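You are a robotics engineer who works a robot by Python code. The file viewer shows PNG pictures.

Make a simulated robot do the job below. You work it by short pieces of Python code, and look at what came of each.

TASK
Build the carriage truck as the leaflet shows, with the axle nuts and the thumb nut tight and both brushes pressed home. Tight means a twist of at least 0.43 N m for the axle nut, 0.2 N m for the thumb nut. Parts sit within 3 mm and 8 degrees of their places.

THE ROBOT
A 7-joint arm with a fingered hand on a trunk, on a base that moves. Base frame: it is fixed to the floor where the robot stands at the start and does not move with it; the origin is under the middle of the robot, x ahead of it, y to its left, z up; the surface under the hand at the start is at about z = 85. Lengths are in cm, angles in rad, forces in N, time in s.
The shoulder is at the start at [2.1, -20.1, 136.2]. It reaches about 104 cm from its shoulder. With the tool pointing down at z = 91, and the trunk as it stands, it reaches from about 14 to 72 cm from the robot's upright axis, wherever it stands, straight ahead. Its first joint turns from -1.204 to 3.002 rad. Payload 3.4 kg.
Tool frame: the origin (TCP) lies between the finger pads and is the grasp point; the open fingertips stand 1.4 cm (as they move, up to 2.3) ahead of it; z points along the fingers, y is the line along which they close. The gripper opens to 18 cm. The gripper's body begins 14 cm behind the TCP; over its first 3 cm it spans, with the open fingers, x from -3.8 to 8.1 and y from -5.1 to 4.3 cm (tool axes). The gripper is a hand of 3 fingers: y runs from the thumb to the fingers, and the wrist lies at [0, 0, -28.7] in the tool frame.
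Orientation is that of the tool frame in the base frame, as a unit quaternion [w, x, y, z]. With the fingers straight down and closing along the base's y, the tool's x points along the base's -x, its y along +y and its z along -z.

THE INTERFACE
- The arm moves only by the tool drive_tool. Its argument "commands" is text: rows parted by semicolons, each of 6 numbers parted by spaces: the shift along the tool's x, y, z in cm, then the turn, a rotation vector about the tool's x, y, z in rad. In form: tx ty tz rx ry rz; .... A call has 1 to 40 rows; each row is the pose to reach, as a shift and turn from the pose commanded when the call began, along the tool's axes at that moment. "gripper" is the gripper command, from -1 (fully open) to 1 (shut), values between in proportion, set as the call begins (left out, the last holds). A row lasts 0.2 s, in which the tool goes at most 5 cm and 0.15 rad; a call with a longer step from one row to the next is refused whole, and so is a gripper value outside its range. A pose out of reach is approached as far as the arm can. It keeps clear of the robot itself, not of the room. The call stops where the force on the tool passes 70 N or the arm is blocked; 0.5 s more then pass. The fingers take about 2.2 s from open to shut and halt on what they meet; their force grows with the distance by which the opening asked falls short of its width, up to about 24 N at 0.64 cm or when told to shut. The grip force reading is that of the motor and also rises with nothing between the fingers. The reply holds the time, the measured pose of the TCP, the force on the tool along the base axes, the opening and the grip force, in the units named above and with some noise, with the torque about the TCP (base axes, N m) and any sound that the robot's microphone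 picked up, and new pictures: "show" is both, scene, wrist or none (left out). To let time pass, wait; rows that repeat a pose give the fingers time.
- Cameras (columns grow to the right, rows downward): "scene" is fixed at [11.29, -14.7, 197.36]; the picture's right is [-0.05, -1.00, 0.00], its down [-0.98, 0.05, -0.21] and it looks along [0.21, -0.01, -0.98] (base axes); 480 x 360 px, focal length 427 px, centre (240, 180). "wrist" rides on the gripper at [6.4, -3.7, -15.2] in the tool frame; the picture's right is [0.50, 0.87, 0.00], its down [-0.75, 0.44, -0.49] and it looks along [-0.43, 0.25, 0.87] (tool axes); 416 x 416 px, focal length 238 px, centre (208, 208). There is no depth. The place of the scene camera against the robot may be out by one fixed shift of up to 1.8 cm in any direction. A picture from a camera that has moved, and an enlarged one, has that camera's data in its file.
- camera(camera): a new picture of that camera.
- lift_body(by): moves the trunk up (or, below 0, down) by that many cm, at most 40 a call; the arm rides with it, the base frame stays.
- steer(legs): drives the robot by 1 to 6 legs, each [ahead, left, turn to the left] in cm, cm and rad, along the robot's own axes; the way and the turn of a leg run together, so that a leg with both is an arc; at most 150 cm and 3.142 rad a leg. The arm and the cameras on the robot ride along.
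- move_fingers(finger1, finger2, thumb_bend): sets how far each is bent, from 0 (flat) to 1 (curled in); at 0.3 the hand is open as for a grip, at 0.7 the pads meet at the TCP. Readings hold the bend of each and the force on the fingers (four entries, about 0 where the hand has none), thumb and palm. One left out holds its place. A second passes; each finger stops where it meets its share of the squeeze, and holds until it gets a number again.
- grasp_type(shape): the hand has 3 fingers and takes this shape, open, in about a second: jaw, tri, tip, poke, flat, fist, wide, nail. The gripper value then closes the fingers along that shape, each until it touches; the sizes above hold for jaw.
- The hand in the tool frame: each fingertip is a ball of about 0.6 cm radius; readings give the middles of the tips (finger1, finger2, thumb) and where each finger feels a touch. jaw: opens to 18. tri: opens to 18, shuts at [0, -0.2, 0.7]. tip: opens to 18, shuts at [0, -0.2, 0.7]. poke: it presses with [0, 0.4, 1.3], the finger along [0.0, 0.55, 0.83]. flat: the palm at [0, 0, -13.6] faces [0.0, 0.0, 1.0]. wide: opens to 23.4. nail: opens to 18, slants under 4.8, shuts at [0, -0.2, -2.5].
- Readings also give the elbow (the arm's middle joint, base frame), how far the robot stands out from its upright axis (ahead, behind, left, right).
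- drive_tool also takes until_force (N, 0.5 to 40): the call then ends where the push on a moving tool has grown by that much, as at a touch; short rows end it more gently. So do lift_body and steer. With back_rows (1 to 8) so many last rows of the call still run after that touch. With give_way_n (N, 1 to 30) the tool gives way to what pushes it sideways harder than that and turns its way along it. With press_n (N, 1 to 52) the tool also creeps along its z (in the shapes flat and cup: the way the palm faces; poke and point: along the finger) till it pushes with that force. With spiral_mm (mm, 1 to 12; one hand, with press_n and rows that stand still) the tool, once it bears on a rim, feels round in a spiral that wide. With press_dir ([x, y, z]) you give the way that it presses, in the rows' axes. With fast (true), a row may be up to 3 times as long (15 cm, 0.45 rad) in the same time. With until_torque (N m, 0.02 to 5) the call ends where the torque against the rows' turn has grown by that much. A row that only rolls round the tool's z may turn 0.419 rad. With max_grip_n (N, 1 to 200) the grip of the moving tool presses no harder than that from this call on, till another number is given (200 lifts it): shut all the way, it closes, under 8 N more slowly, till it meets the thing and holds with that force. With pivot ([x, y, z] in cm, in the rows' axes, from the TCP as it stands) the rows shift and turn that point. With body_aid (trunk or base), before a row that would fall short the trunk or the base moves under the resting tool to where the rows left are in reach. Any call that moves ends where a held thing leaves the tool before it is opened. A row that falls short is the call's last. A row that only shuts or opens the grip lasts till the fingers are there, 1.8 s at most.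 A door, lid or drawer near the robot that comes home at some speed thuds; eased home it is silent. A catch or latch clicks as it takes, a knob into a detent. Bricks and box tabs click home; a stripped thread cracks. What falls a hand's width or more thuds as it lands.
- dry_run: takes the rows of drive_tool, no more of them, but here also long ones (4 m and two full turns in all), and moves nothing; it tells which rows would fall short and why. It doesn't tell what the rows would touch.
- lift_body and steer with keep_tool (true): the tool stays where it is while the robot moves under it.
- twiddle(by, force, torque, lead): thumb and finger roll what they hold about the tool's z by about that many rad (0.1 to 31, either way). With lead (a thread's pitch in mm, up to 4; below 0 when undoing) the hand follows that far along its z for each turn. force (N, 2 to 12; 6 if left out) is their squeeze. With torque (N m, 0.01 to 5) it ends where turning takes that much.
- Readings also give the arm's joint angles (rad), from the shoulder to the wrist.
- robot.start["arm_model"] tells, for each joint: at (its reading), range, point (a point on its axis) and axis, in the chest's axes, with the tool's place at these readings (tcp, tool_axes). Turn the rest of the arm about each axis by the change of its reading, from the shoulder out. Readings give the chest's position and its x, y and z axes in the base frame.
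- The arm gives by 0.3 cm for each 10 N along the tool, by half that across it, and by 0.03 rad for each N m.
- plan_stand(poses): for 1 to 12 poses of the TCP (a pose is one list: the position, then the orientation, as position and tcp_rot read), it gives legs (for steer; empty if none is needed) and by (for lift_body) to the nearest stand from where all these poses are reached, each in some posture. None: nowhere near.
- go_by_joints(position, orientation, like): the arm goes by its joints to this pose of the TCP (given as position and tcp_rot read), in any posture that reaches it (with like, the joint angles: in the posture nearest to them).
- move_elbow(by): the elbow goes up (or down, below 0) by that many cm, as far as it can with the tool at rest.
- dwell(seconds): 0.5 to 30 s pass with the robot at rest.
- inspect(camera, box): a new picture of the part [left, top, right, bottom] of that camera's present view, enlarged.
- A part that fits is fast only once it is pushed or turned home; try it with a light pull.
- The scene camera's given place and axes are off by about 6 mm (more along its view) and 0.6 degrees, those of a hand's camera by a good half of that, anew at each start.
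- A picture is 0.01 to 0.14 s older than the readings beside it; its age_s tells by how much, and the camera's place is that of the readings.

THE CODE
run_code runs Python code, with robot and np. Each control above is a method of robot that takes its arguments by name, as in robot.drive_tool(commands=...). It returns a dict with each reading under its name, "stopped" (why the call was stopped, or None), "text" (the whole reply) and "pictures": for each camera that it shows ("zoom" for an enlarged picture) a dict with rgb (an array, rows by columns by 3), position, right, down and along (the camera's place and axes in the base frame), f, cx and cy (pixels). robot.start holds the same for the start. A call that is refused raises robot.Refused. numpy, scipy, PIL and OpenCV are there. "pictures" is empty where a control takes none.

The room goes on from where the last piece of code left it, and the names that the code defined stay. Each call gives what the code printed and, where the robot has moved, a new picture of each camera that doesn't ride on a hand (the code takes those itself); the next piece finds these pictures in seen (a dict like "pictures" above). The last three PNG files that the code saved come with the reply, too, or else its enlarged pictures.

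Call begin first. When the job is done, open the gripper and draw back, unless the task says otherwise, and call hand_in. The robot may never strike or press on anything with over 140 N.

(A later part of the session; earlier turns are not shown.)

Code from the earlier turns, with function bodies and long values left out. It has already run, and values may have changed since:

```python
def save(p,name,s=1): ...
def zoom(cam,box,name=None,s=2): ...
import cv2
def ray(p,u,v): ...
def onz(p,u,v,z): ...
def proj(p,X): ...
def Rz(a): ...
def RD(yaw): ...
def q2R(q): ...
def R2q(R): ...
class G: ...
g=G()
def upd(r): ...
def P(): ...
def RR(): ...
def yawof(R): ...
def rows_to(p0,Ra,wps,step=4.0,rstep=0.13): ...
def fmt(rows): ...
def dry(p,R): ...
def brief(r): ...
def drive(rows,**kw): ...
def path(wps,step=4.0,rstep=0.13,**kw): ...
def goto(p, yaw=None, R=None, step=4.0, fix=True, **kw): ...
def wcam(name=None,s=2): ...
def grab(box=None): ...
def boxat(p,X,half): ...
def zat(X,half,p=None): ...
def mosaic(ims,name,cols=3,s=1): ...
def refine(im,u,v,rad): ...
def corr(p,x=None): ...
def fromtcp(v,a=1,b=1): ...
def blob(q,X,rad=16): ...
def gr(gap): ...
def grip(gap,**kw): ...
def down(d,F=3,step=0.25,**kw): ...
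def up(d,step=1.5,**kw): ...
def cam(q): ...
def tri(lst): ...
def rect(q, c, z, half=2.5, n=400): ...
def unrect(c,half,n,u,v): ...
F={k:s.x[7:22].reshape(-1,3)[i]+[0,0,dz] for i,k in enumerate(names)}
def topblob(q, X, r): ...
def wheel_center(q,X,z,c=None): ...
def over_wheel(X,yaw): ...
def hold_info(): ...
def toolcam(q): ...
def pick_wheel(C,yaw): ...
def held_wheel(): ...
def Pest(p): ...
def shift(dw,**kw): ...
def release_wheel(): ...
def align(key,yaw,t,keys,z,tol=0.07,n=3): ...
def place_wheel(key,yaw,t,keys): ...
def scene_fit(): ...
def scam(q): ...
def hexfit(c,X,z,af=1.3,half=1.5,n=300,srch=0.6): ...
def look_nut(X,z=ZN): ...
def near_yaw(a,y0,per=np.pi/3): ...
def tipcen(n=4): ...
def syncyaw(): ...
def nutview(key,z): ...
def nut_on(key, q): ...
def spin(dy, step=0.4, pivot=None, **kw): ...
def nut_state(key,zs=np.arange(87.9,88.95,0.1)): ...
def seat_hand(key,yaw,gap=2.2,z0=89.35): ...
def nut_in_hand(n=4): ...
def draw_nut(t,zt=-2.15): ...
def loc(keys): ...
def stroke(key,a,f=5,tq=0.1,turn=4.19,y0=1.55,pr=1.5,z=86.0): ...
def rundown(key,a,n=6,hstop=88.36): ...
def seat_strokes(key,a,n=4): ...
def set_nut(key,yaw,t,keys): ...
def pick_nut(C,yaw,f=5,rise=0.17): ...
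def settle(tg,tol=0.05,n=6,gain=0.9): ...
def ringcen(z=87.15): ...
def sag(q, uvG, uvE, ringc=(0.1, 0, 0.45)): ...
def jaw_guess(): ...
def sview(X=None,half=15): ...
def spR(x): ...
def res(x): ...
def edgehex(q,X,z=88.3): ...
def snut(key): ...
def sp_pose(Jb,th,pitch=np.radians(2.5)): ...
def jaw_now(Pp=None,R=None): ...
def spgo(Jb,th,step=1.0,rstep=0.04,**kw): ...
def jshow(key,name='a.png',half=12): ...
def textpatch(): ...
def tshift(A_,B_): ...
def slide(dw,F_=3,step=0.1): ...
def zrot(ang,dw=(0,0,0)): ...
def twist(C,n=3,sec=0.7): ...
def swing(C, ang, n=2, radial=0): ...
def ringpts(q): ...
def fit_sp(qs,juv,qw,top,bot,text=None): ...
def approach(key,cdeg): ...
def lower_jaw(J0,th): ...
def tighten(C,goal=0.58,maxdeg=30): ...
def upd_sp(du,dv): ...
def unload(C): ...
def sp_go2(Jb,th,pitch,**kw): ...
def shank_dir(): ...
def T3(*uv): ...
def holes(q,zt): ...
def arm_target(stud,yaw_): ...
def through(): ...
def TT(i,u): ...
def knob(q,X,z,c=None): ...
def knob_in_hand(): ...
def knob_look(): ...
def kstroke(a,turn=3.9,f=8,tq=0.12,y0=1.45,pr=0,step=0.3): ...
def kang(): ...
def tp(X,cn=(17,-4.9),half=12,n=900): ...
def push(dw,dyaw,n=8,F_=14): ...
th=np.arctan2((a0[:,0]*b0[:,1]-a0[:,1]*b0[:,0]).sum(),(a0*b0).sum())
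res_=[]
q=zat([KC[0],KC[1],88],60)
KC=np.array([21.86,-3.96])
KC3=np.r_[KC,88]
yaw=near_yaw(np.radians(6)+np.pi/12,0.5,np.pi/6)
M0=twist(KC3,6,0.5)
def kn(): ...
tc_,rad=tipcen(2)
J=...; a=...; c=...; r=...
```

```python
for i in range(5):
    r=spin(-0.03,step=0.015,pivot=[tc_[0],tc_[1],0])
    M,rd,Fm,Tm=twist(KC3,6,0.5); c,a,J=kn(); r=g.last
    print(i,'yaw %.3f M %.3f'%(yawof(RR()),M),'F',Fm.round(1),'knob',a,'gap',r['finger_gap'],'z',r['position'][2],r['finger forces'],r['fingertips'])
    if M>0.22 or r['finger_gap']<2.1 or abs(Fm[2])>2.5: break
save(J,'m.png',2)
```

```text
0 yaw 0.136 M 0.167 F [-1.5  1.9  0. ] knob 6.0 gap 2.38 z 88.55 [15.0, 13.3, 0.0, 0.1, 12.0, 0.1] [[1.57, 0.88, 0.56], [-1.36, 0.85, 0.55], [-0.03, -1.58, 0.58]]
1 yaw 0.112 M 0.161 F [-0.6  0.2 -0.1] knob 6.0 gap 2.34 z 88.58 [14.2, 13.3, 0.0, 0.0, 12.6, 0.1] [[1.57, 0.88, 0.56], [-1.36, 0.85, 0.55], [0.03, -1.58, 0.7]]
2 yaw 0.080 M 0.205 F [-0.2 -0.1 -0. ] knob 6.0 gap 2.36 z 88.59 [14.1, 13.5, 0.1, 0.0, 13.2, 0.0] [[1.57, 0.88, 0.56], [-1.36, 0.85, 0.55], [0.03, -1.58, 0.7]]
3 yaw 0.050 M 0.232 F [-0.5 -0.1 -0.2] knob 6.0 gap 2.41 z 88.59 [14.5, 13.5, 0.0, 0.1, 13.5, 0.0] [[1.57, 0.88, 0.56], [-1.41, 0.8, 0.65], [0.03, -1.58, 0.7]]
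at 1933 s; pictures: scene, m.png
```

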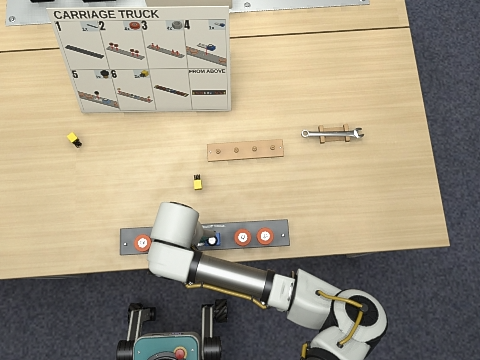

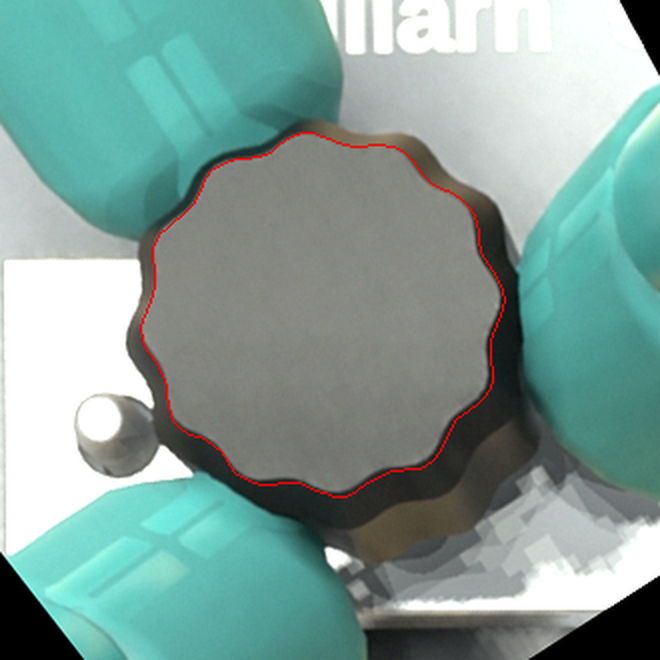

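```python
for i in range(4):
    r=spin(0.05,step=0.025,pivot=[tc_[0],tc_[1],0])
    M,rd,Fm,Tm=twist(KC3,3,0.5); print('M %.3f'%M,Fm.round(1),g.last['finger_gap'])
    if M<0.05: break
r=drive([np.zeros(6)],gripper=gr(3.5)); brief(r); print(r['finger forces'])
c,a,J=kn(); print(c,a)
r=up(8); syncyaw(); brief(r)
```

```text
M 0.151 [-2.6  0.1  0.1] 2.41
M 0.060 [-3.2 -0.4 -0.1] 2.41
M -0.017 [-1.5 -0.4 -0. ] 2.4
t 1941.8 pos [22.11, -3.96, 88.59] yaw 0.190 F [0.2, -0.7, 0.3] T [0.02, 0.0, 0.01] gap 3.51 gf 0.0 stop None
[0.1, 0.0, 0.1, 0.0, 0.0, 0.0]
[21.893 -3.953] 6.0
t 1944.4 pos [21.98, -3.96, 96.57] yaw 0.190 F [0.2, 0.0, 0.0] T [0.0, 0.0, -0.01] gap 3.43 gf 0.1 stop None
at 1944 s; pictures: scene, 2769_zoom.png
```

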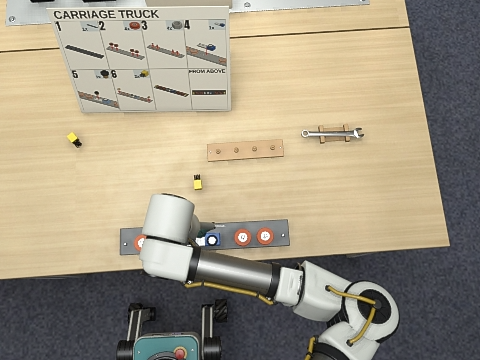

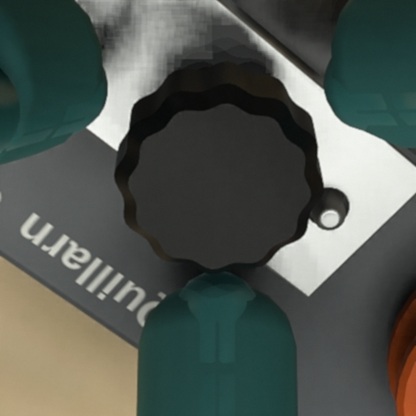

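```python
r=goto([33,-6,97],0.2)
a=zoom('scene',[105,65,160,112]); b=zoom('scene',[150,65,232,112]); 
save(a,'l1.png',2); save(b,'l2.png',2)
r=goto([36.6,-6,92],0.2)
p=grab(); q=zat([37,-6,86],60,p); save(q,'z.png',2)
```

```text
at 1948 s; pictures: scene, l1.png, l2.png, z.png
```

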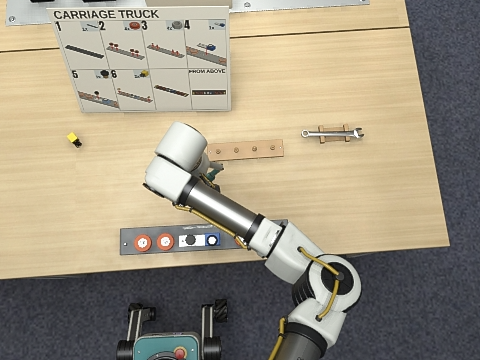

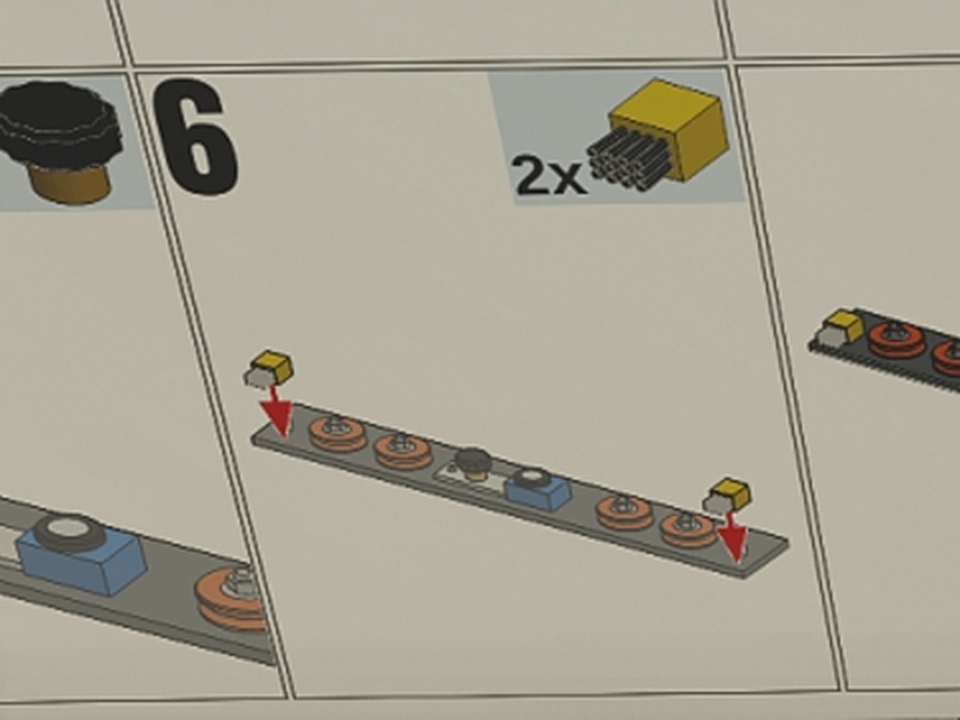

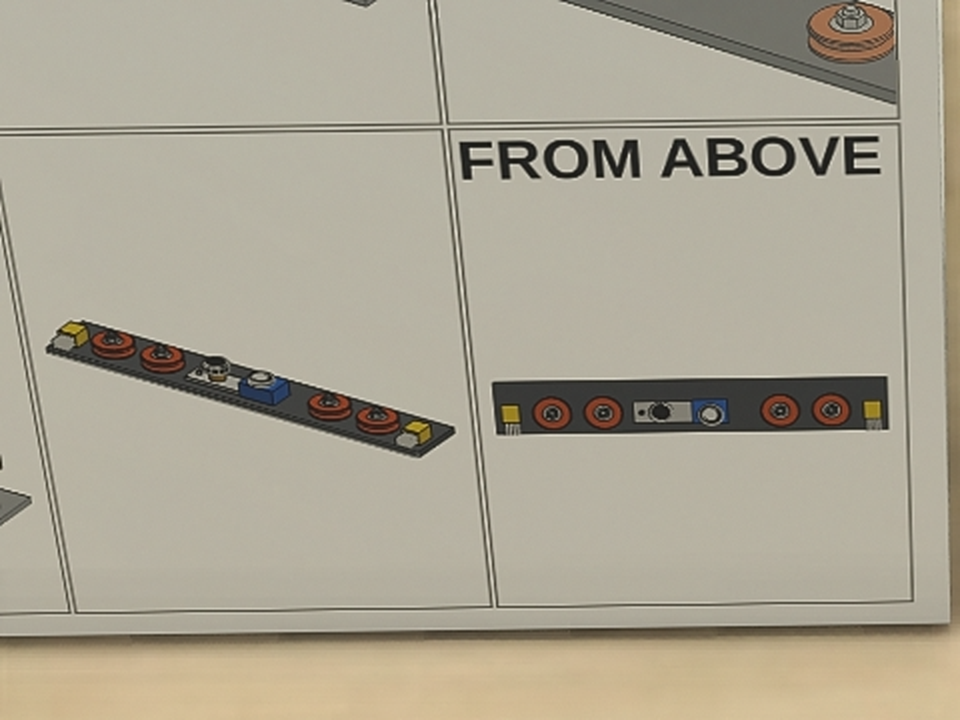

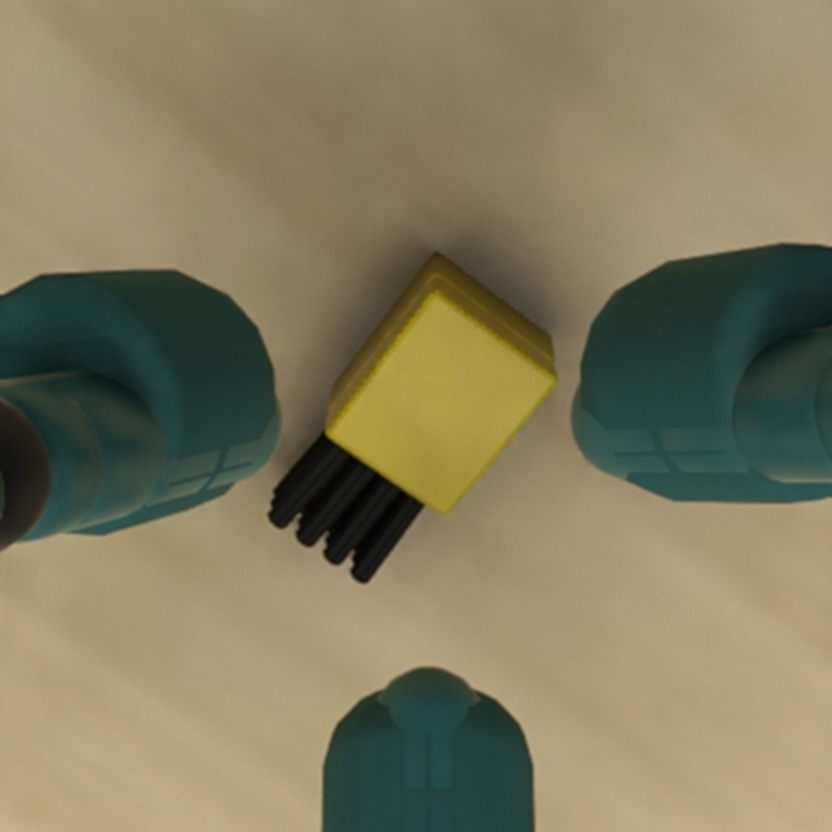

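```python
def ytop(c,X,z,half=2.2,n=440):
    # bright yellow top face in the top view of plane z
    I=rect(c,X,z,half,n); f=cv2.GaussianBlur(I.astype(np.float32),(0,0),1.0)
    yel=(f[...,0]+f[...,1])/2-f[...,2]; lum=f[...,1]
    m0=(yel>0.45*(f[...,0]+f[...,1])/2)&(lum>50)
    ref_=np.percentile(lum[m0],70); m=(m0&(lum>0.83*ref_)).astype(np.uint8)
    m=cv2.morphologyEx(m,cv2.MORPH_OPEN,np.ones((7,7),np.uint8))
    cs,_=cv2.findContours(m,cv2.RETR_EXTERNAL,cv2.CHAIN_APPROX_NONE); cn=max(cs,key=cv2.contourArea)
    bx=cv2.boxPoints(cv2.minAreaRect(cn)); J=I.copy(); cv2.polylines(J,[bx.round().astype(np.int32)],True,(255,0,0),1)
    W=np.array([unrect(X,half,n,u,v) for u,v in bx]); e1=W[1]-W[0]; e2=W[2]-W[1]
    if np.linalg.norm(e1)<np.linalg.norm(e2): e1,e2=e2,e1
    return W.mean(0),np.linalg.norm(e1),np.linalg.norm(e2),np.arctan2(e1[1],e1[0])%np.pi,J
obs=[];ims=[]
for yw_ in [0.2,-1.571]:
    r=goto([36.6,-6,91],yw_,gripper=gr(4.6))
    p=grab(); q=zat([36.6,-6,86.5],45,p); c=cam(q); cen,l,w,an,J=ytop(c,[36.6,-6],86.6); print(cen,l,w,np.degrees(an),c['position']); ims.append(J); obs.append((c['position'],np.r_[cen,86.6]))
def tri2(obs):
    A=np.zeros((3,3));b=np.zeros(3)
    for o,x in obs:
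        d=(x-o)/np.linalg.norm(x-o); Mx=np.eye(3)-np.outer(d,d); A+=Mx; b+=Mx@o
    return np.linalg.solve(A,b)
print(tri2(obs)); mosaic(ims,'m.png',2,1)
print(dry([22.3,-28,90],RD(0.0)))
```

```text
[36.791 -5.931] 2.3529189 1.960707 5.4727297 [ 31.262 -10.798 105.805]
[36.817 -6.038] 2.405417 2.0026455 4.853081 [ 32.917   0.153 105.679]
[36.761 -5.977 86.774]
every row is in reach
fingertips at the last pose, as now bent (base frame): [[19.8, -26.6, 89.4], [24.9, -26.5, 89.4], [22.4, -30.9, 89.5]]
at 1954 s; pictures: scene, m.png
```

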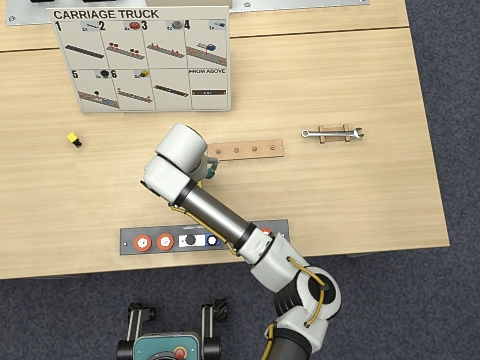

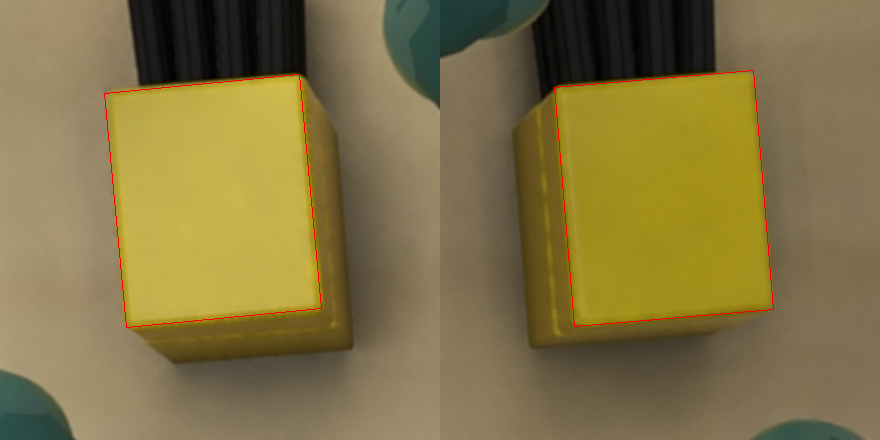

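```python
BC=np.array([36.77,-5.98]); bd=np.radians(5.2); u_=np.array([np.cos(bd),np.sin(bd)])
yaw=bd+np.pi+np.pi/2-2*np.pi; G_=BC-0.35*u_
r=goto([G_[0],G_[1],88.6],yaw,gripper=gr(3.8)); r=goto([G_[0],G_[1],86.9],fix=False); settle([G_[0],G_[1],86.9],n=4)
p=grab(); q=zat([BC[0],BC[1],86.5],50,p); cen,l,w,an,J0=ytop(cam(q),BC,86.75); print(cen,l,w,np.degrees(an))
r=drive([np.zeros(6)],gripper=1,max_grip_n=7); print(r['finger_gap'],r['finger forces'],r['fingertips'],r.get('touch'),r['wrist_force'])
p=grab(); q=zat([BC[0],BC[1],86.5],50,p); cen,l,w,an,J1=ytop(cam(q),BC,86.75); print(cen,l,w,np.degrees(an))
mosaic([J0,J1],'m.png',2,1); save(q,'z.png',2)
```

```text
settled [36.516 -6.148 86.854] 3
[36.934 -6.061] 2.360534477779744 1.9801523191948192 4.763638086353884
1.82 [6.6, 6.6, 0.0, 0.0, 5.7, 0.1] [[1.3, 0.74, 0.67], [-1.6, 0.79, 0.7], [0.01, -1.13, 0.62]] [[0.82, 0.75, 0.73], [-1.04, 0.73, 0.75], [-0.06, -0.75, 0.55]] [0.2, -0.3, 0.3]
[36.959 -6.26 ] 2.334191801497093 1.9785954099094123 7.305759086788994
at 1963 s; pictures: scene, m.png, z.png
```

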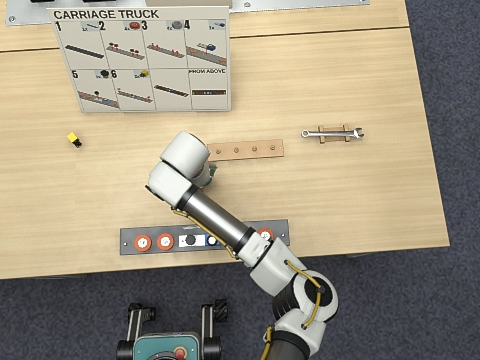

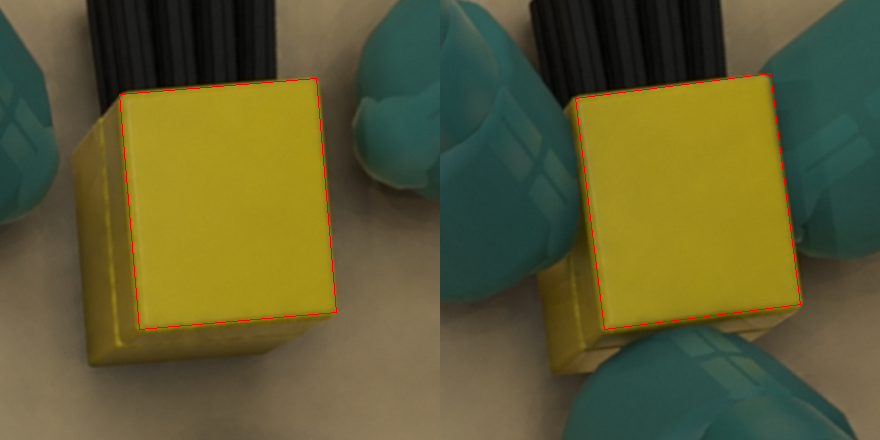

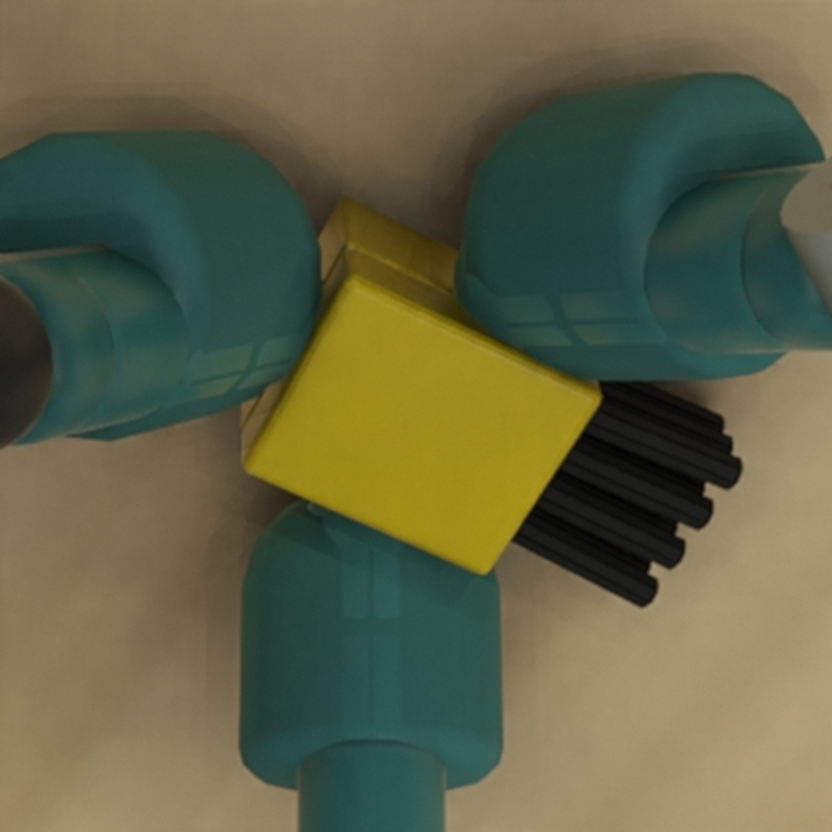

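```python
BOX=[178,148,278,248]
def inhand(q=None,zt=0.12):
    # block top in the tool frame, drawn as if the hand stood at yaw 0 with its TCP at the origin
    if q is None: q=zoom('wrist',[158,158,258,258])
    c=toolcam(q); R0=RD(0); c=dict(c)
    for k in ['position','right','down','along']: c[k]=R0@np.array(c[k])
    return ytop(c,[0,0],-zt),q
(o,q)=inhand(); print(o[:3],np.degrees(o[3])); 
r=up(1.6,step=0.8); r=up(5); brief(r)
(o2,q2)=inhand(); print(o2[:3],np.degrees(o2[3])); mosaic([o[4],o2[4]],'m.png',2,1); save(q2,'z.png',2)
```

```text
(array([0.149, 0.508], dtype=float32), np.float32(2.3183677), np.float32(1.9719911)) 92.35791
t 1965.0 pos [36.24, -6.02, 93.5] yaw -1.484 F [0.4, 0.8, 0.1] T [0.02, 0.02, 0.03] gap 1.62 gf 6.3 stop None
(array([0.117, 0.556], dtype=float32), np.float32(2.3236992), np.float32(1.9854339)) 93.32312
at 1965 s; pictures: scene, m.png, z.png
```

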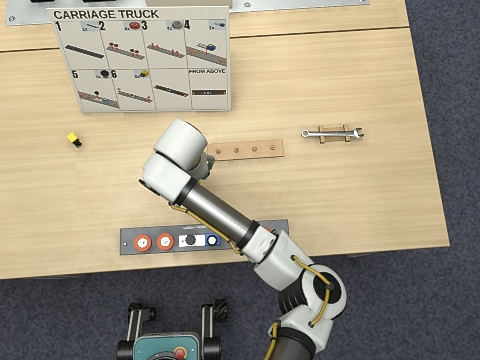

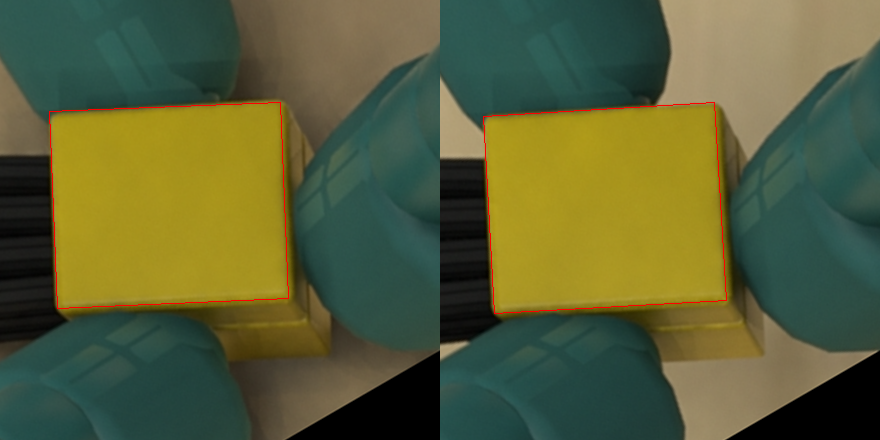

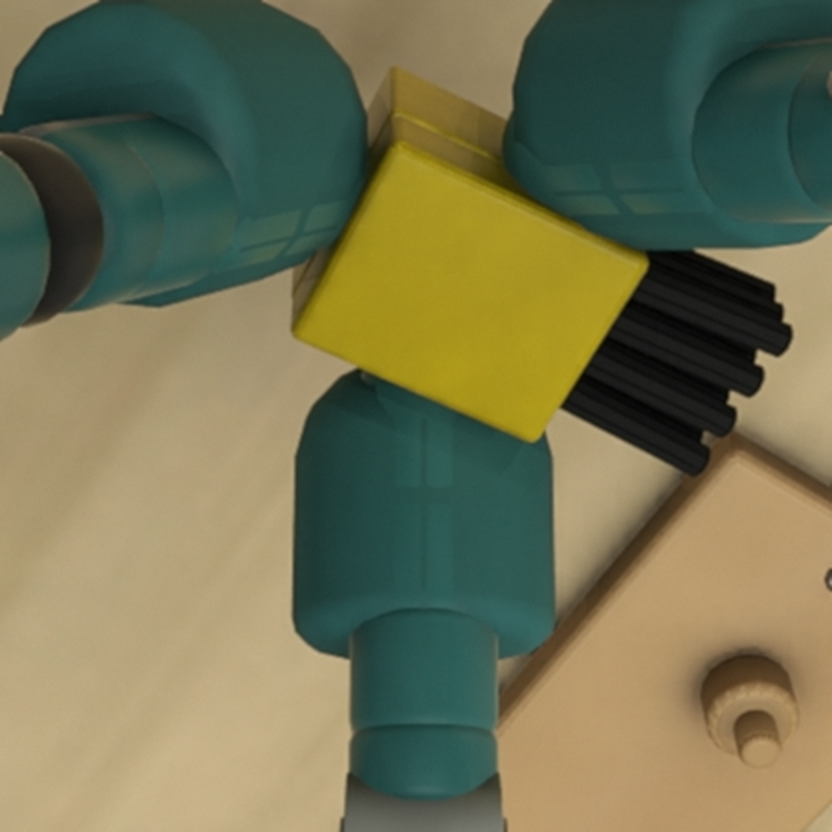

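```python
HB=np.array([0.12,0.56,0]); ha=np.radians(93.3); PA=th+np.radians(0.17)
yawP=np.pi+PA-ha; tg=F['pegR']-Rz(yawP)@HB; print(yawP,tg)
r=goto([30,-16,96],0.0); r=goto([tg[0],tg[1],96],yawP); r=goto([tg[0],tg[1],93],yawP); brief(r)
(o2,q2)=inhand(); print(o2[:3],np.degrees(o2[3]))
pe,o,pats=loc(['pegR','ax4','ax3'])
p=grab(); save(p,'w.png',2); mosaic(pats,'m.png',3,1.5)
q=zat(F['pegR'],45,p); save(rect(cam(q),F['pegR'],86.87,2.5,600),'a.png')
```

```text
1.5283136038724776 [ 22.837 -28.133  86.87 ]
t 1973.3 pos [22.79, -28.07, 92.85] yaw 1.528 F [0.2, 0.1, -0.5] T [0.0, -0.02, 0.01] gap 1.7 gf 7.1 stop None
(array([0.166, 0.561], dtype=float32), np.float32(2.369674), np.float32(1.9539034)) 92.489555
offsets [[0.06, -0.13], [0.03, -0.04], [0.03, -0.06]] Pest [ 22.795 -28.133  92.905]
at 1974 s; pictures: scene, w.png, m.png, a.png
```

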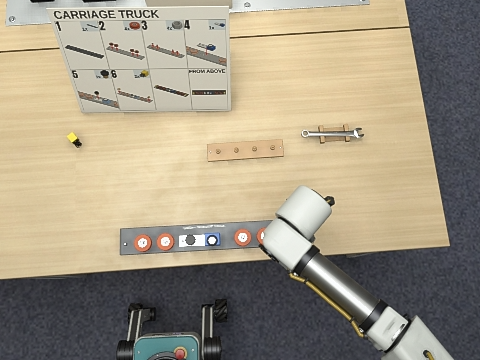

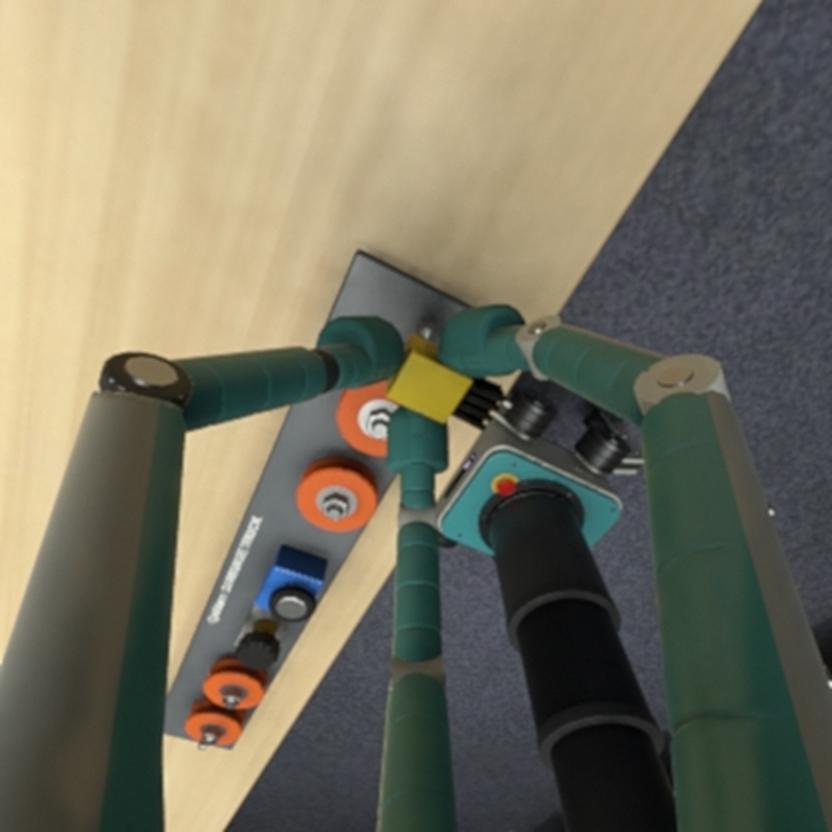

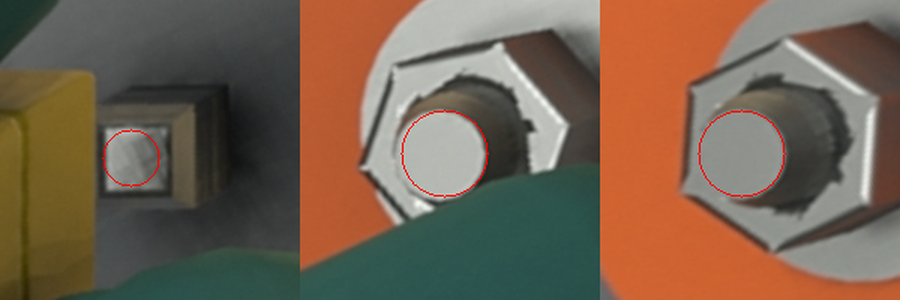

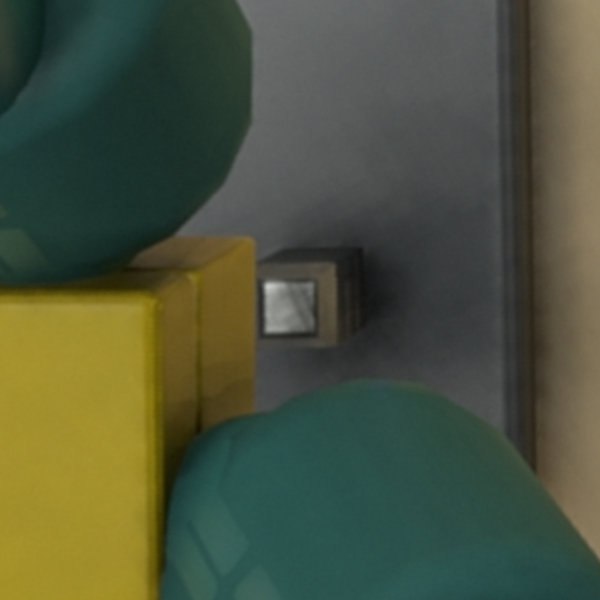

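```python
def brush_err(key,keys,dpeg=(0,0)):
    pe,o,pats=loc(keys); Rn=RR()
    (o2,q2)=inhand(); hb=np.r_[o2[0],0]; yw=yawof(Rn)
    cur=pe+np.median(o,0)+Rz(yw)@hb
    ea=(np.pi+PA-(yw+o2[3])+np.pi)%(2*np.pi)-np.pi
    return (F[key][:2]+np.array(dpeg)-cur[:2]),ea,pe,o2,pats
r=goto([tg[0],tg[1],89.4],yawP,fix=False)
for i in range(4):
    e,ea,pe,o2,pats=brush_err('pegR',['ax4','ax3'],(-0.03,0.03)); print('err',e.round(3),np.degrees(ea).round(1),pe,o2[0])
    if np.linalg.norm(e)<0.05 and abs(ea)<0.02: break
    R0=RR(); drive([np.r_[R0.T@np.r_[e*0.9,0],R0.T@np.array([0,0,ea*0.8])]])
mosaic(pats,'m.png',2,1.5)
p=grab(); q=zat(F['pegR']+[0,0,0.5],55,p); save(q,'z.png',2)
```

```text
offsets [[0.04, 0.08], [0.06, 0.06]] Pest [ 22.9   -28.323  89.385]
err [-0.131  0.097] 1.8 [ 22.9   -28.323  89.385] [0.178 0.57 ]
offsets [[-0.08, 0.02], [-0.07, -0.04]] Pest [ 22.945 -28.228  89.447]
err [-0.072  0.106] 179.6 [ 22.945 -28.228  89.447] [-0.546  0.185]
Traceback (most recent call last):
  File "code184", line 11, in <module>
    R0=RR(); drive([np.r_[R0.T@np.r_[e*0.9,0],R0.T@np.array([0,0,ea*0.8])]])
             ~~~~~^^^^^^^^^^^^^^^^^^^^^^^^^^^^^^^^^^^^^^^^^^^^^^^^^^^^^^^^^^
  File "code6", line 5, in drive
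    r=upd(robot.drive_tool(commands=fmt(rows),**kw)); return r
          ~~~~~~~~~~~~~~~~^^^^^^^^^^^^^^^^^^^^^^^^^
Refused: row 1 steps farther than a row can; nothing moved
at 1977 s; pictures: scene, 2847_zoom.png, 2848_zoom.png, 2849_zoom.png
```

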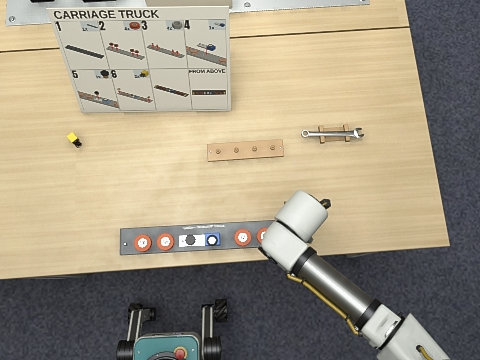

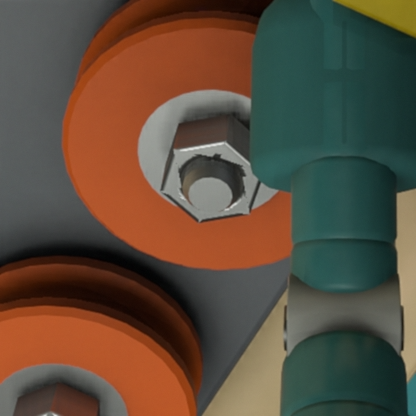

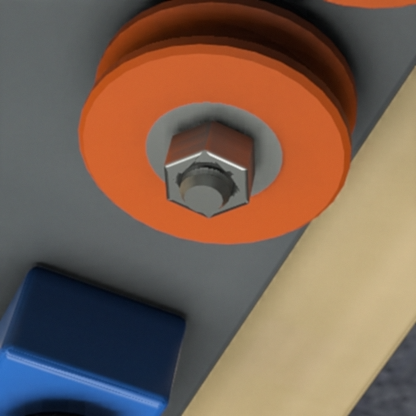

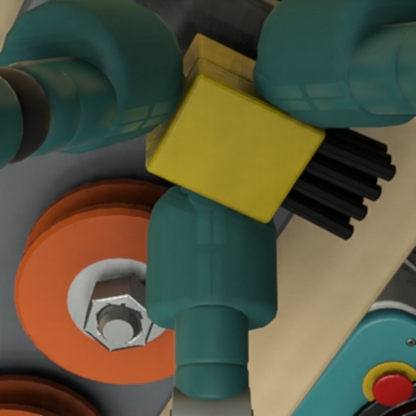

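```python
R0=np.diag([-1.,1.,-1.]); print(yawof(RR()),g.yaw)
def nudge(e,ea=0.,dz=0.):
    assert np.linalg.norm(e)<0.8 and abs(ea)<0.1
    Rn=RR(); return drive([np.r_[Rn.T@np.r_[e,dz],Rn.T@np.array([0,0,ea])]])
for i in range(4):
    e,ea,pe,o2,pats=brush_err('pegR',['ax4','ax3'],(-0.03,0.03)); print('err',e.round(3),np.degrees(ea).round(1),pe,o2[0])
    if np.linalg.norm(e)<0.05 and abs(ea)<0.02: break
    nudge(e*0.9,ea*0.8)
mosaic(pats+[cv2.resize(o2[4],(200,200))],'m.png',3,1.5)
p=grab(); q=zat(F['pegR']+[0,0,0.5],55,p); save(q,'z.png',2)
```

```text
1.551000231245345 1.5283136038724776
offsets [[-0.09, 0.02], [-0.07, -0.04]] Pest [ 22.94  -28.218  89.447]
err [-0.058  0.093] -0.2 [ 22.94  -28.218  89.447] [0.164 0.558]
offsets [[-0.08, 0.02], [-0.06, -0.03]] Pest [ 22.941 -28.222  89.447]
err [-0.071  0.098] -0.5 [ 22.941 -28.222  89.447] [0.162 0.555]
offsets [[-0.05, 0.03], [-0.04, 0.04]] Pest [ 22.722 -28.057  89.364]
err [ 0.122 -0.111] 0.3 [ 22.722 -28.057  89.364] [0.163 0.556]
offsets [[0.04, -0.05], [0.06, -0.1]] Pest [ 22.773 -28.217  89.529]
err [-0.014  0.152] 0.0 [ 22.773 -28.217  89.529] [0.162 0.556]
at 1981 s; pictures: scene, m.png, z.png
```

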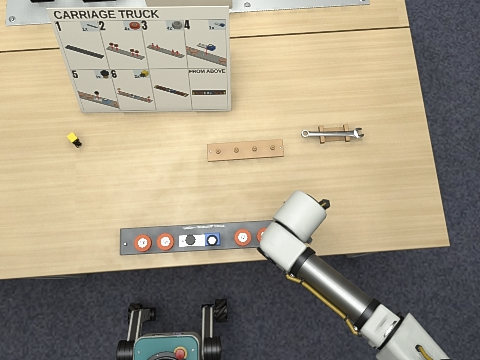

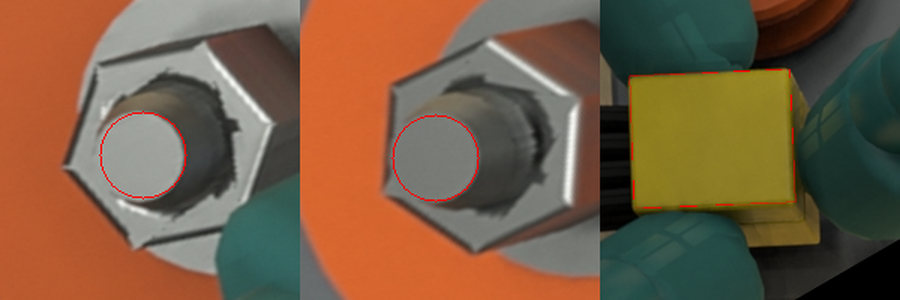

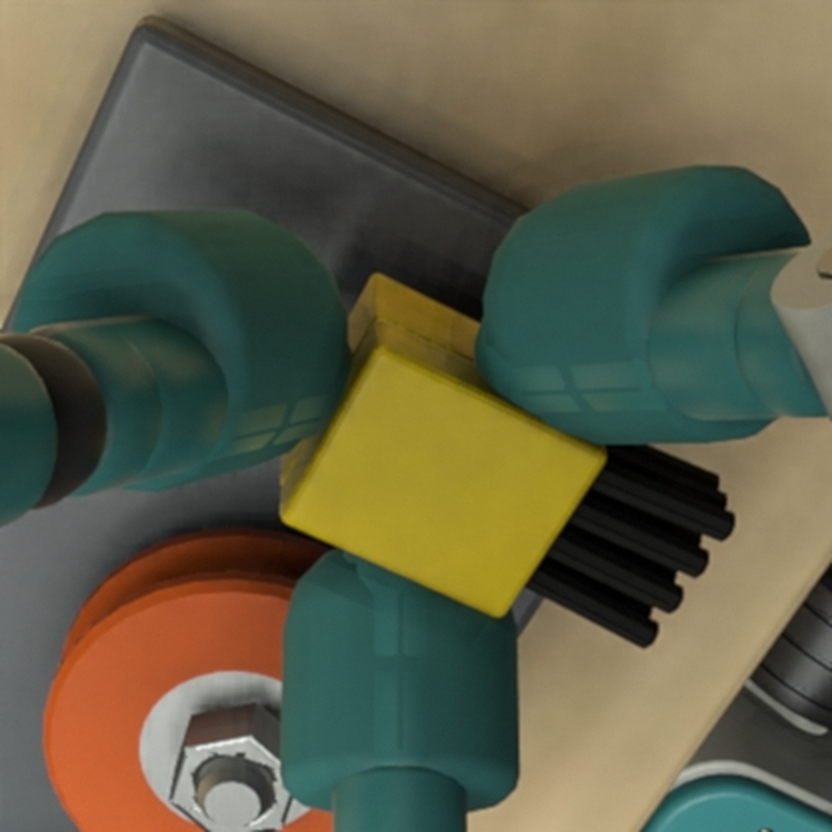

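```python
def creep(key,keys,dpeg,n=6,dz=0.15,zmin=88.3,gain=0.6):
    for i in range(n):
        e,ea,pe,o2,pats=brush_err(key,keys,dpeg); Fm=g.last.get('mean force')
        print('   err',e.round(3),np.degrees(ea).round(1),'z %.2f'%pe[2],'inhand',o2[0].round(2),'F',Fm,g.last['finger forces'])
        if Fm[2]>1.5 or pe[2]<zmin: break
        Rn=RR(); v=Rn.T@np.r_[e*gain,-dz]; w=Rn.T@np.array([0,0,np.clip(ea,-.05,.05)*0.5]); assert np.linalg.norm(e)<0.6
        r=drive([np.r_[v/2,w/2],np.r_[v,w]],until_force=2.5)
        if r['stopped']: print('   touch',r['position'],r['wrist_force'])
    return e,pe,o2
e,pe,o2=creep('pegR',['ax4','ax3'],(-0.03,0.03),n=8)
p=grab(); q=zat(F['pegR']+[0,0,0.5],55,p); save(q,'z.png',2)
```

```text
offsets [[0.04, 0.07], [0.07, 0.05]] Pest [ 22.763 -28.147  89.479]
   err [-0.01  -0.039] -0.2 z 89.48 inhand [0.16 0.56] F [-0.01, -0.01, -0.11] [8.6, 8.4, 0.0, 0.0, 2.5, 0.0]
offsets [[0.05, 0.04], [0.08, -0.01]] Pest [ 22.773 -28.172  89.384]
   err [-0.029  0.021] 0.0 z 89.38 inhand [0.16 0.56] F [-0.08, -0.11, 0.02] [8.6, 8.4, 0.0, 0.0, 2.4, 0.0]
offsets [[0.01, -0.02], [0.04, -0.07]] Pest [ 22.863 -28.152  89.269]
   err [-0.077  0.057] 0.2 z 89.27 inhand [0.16 0.56] F [-0.07, 0.06, -0.16] [8.6, 8.3, 0.1, 0.0, 2.4, 0.0]
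offsets [[0.07, -0.06], [0.09, -0.08]] Pest [ 22.668 -28.047  89.039]
   err [ 0.067 -0.028] 0.5 z 89.04 inhand [0.17 0.56] F [-0.34, -0.19, 0.04] [8.5, 8.5, 0.1, 0.0, 2.3, 0.1]
offsets [[0.04, 0.03], [0.07, -0.02]] Pest [ 22.735 -28.116  88.956]
   err [ 0.021 -0.021] -0.3 z 88.96 inhand [0.16 0.56] F [0.32, -0.16, -0.1] [8.5, 8.4, 0.0, 0.0, 2.4, 0.0]
offsets [[-0.01, 0.1], [0.03, 0.08]] Pest [ 22.78  -28.181  88.766]
   err [ 0.016 -0.033] -0.4 z 88.77 inhand [0.16 0.56] F [-0.11, 0.18, -0.05] [8.5, 8.5, 0.0, 0.0, 2.4, 0.1]
offsets [[0.01, -0.11], [0.04, -0.17]] Pest [ 22.78  -28.065  88.769]
   err [0.004 0.065] 0.1 z 88.77 inhand [0.16 0.56] F [-0.09, 0.01, -0.53] [8.5, 8.4, 0.0, 0.0, 2.4, 0.0]
offsets [[0.04, 0.02], [0.07, -0.03]] Pest [ 22.79  -28.06   88.564]
   err [-0.022 -0.083] 0.7 z 88.56 inhand [0.17 0.57] F [-0.97, -0.37, 0.4] [8.8, 8.3, 0.0, 0.0, 2.3, 0.0]
at 1992 s; pictures: scene, z.png
```

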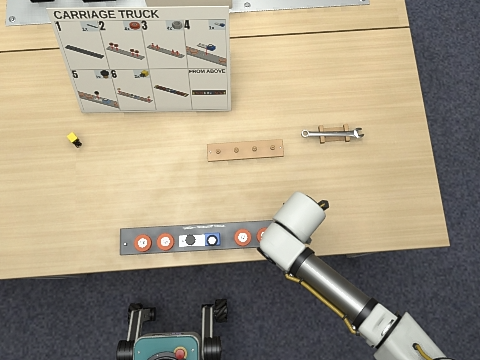

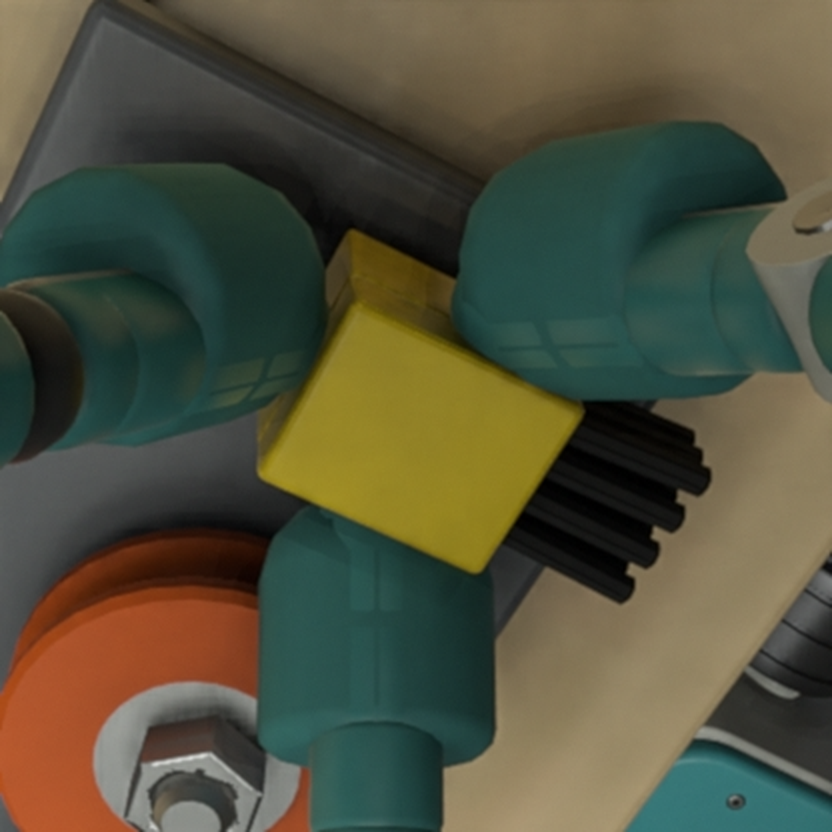

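```python
for i in range(5):
    Fm=np.array(g.last['mean force']); Rn=RR(); v=Rn.T@np.r_[np.clip(Fm[:2]*0.02,-.05,.05),-0.2]
    r=drive([np.r_[v/2,0,0,0],np.r_[v,0,0,0]],until_force=4)
    e,ea,pe,o2,pats=brush_err('pegR',['ax4','ax3'],(-0.03,0.03)); Fm=g.last.get('mean force')
    print('   err',e.round(3),np.degrees(ea).round(1),'z %.2f'%pe[2],'inhand',o2[0].round(2),'F',Fm,g.last['finger forces'],r['stopped'],g.last.get('touch'))
    if Fm[2]>3 or r['stopped']: break
p=grab(); q=zat(F['pegR']+[0,0,0.5],55,p); save(q,'z.png',2)
```

```text
offsets [[0.07, -0.03], [0.09, -0.05]] Pest [ 22.693 -28.081  88.141]
   err [ 0.046 -0.035] -0.7 z 88.14 inhand [0.18 0.57] F [-0.05, 0.61, 0.41] [8.4, 8.9, 0.0, 0.0, 2.3, 0.0] None [[0.92, 0.83, 0.57], [-1.06, 0.78, 0.72], [0.01, -0.71, 0.71]]
offsets [[-0.01, 0.03], [0.01, 0.01]] Pest [ 22.778 -28.166  87.931]
   err [0.036 0.006] -0.5 z 87.93 inhand [0.18 0.56] F [0.12, 0.67, 0.37] [8.4, 8.8, 0.0, 0.0, 2.4, 0.0] None [[0.91, 0.84, 0.65], [-1.09, 0.78, 0.72], [0.1, -0.71, 0.71]]
offsets [[0.13, -0.1], [0.14, -0.14]] Pest [ 22.673 -28.096  87.816]
   err [0.008 0.074] -0.7 z 87.82 inhand [0.17 0.56] F [-0.15, 0.53, 0.2] [8.5, 8.6, 0.0, 0.1, 2.3, 0.0] None [[0.82, 0.77, 0.72], [-1.07, 0.77, 0.75], [0.07, -0.67, 0.75]]
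offsets [[0.05, -0.07], [0.05, -0.08]] Pest [ 22.756 -28.048  87.657]
   err [ 0.036 -0.047] 0.1 z 87.66 inhand [0.2  0.59] F [-0.56, 0.62, 3.24] [8.3, 9.4, 0.0, 0.0, 2.2, 0.0] None [[0.93, 0.84, 0.67], [-1.15, 0.83, 0.67], [0.02, -0.68, 0.62]]
at 1998 s; pictures: scene, z.png
```

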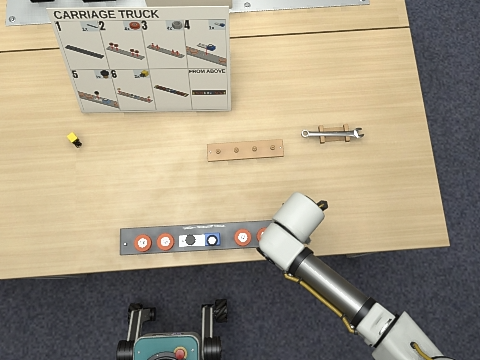

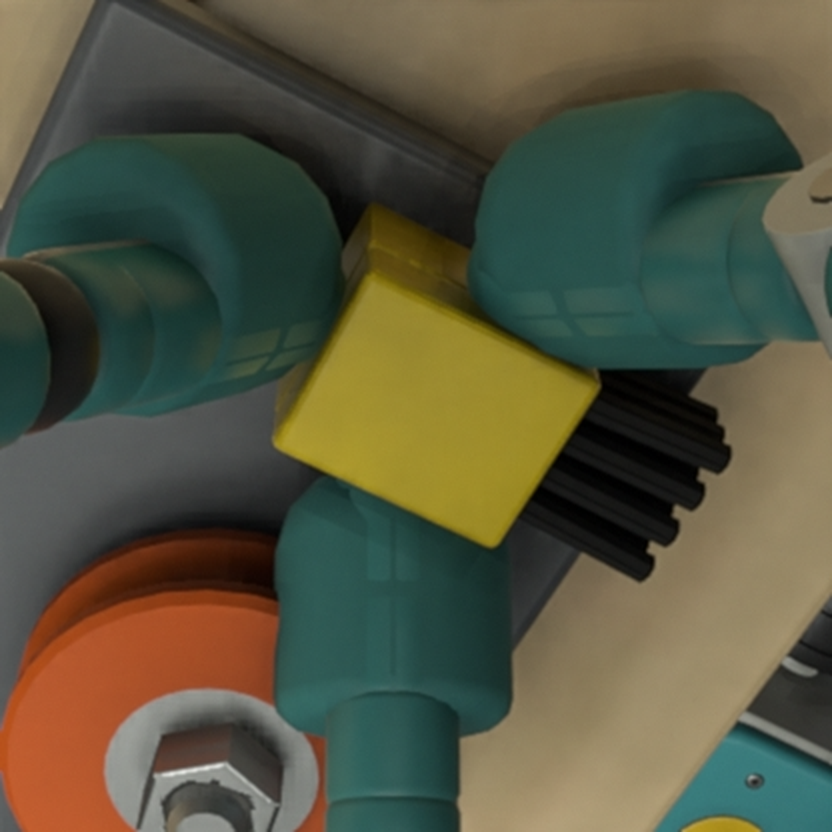

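```python
r=drive([np.zeros(6)],gripper=gr(2.9)); brief(r); print(r['finger forces'],r.get('touch'))
r=up(1.2,step=0.4); r=up(2); 
def blockz(key,yaws,z=91.0):
    obs=[];ims=[]
    for yw_ in yaws:
        goto([F[key][0],F[key][1],z],yw_,gripper=gr(4.6))
        p=grab(); q=zat(np.r_[F[key][:2],87.3],45,p); c=cam(q); cen,l,w,an,J=ytop(c,F[key][:2],87.5); print(cen,l,w,np.degrees(an)); ims.append(J); obs.append((c['position'],np.r_[cen,87.5]))
    X=tri2(obs); print('top',X,'off peg',X[:2]-F[key][:2]); return ims
ims=blockz('pegR',[1.55,-0.4]); mosaic(ims,'m.png',2,1)
```

```text
t 1999.6 pos [22.83, -28.08, 87.47] yaw 1.552 F [0.2, -3.0, 2.1] T [0.07, 0.01, 0.02] gap 2.77 gf 0.1 stop None
[0.0, 6.9, 0.0, 0.1, 0.0, 0.1] [None, [-2.48, 1.21, 0.21], None]
[ 22.219 -27.832] 2.3867273027734406 1.9546726247374582 0.9240495986709976
[ 22.329 -27.893] 2.345312805910542 1.9671354762181203 1.3426104358746207
top [ 22.255 -27.901  87.695] off peg [-0.028  0.088]
at 2008 s; pictures: scene, m.png
```

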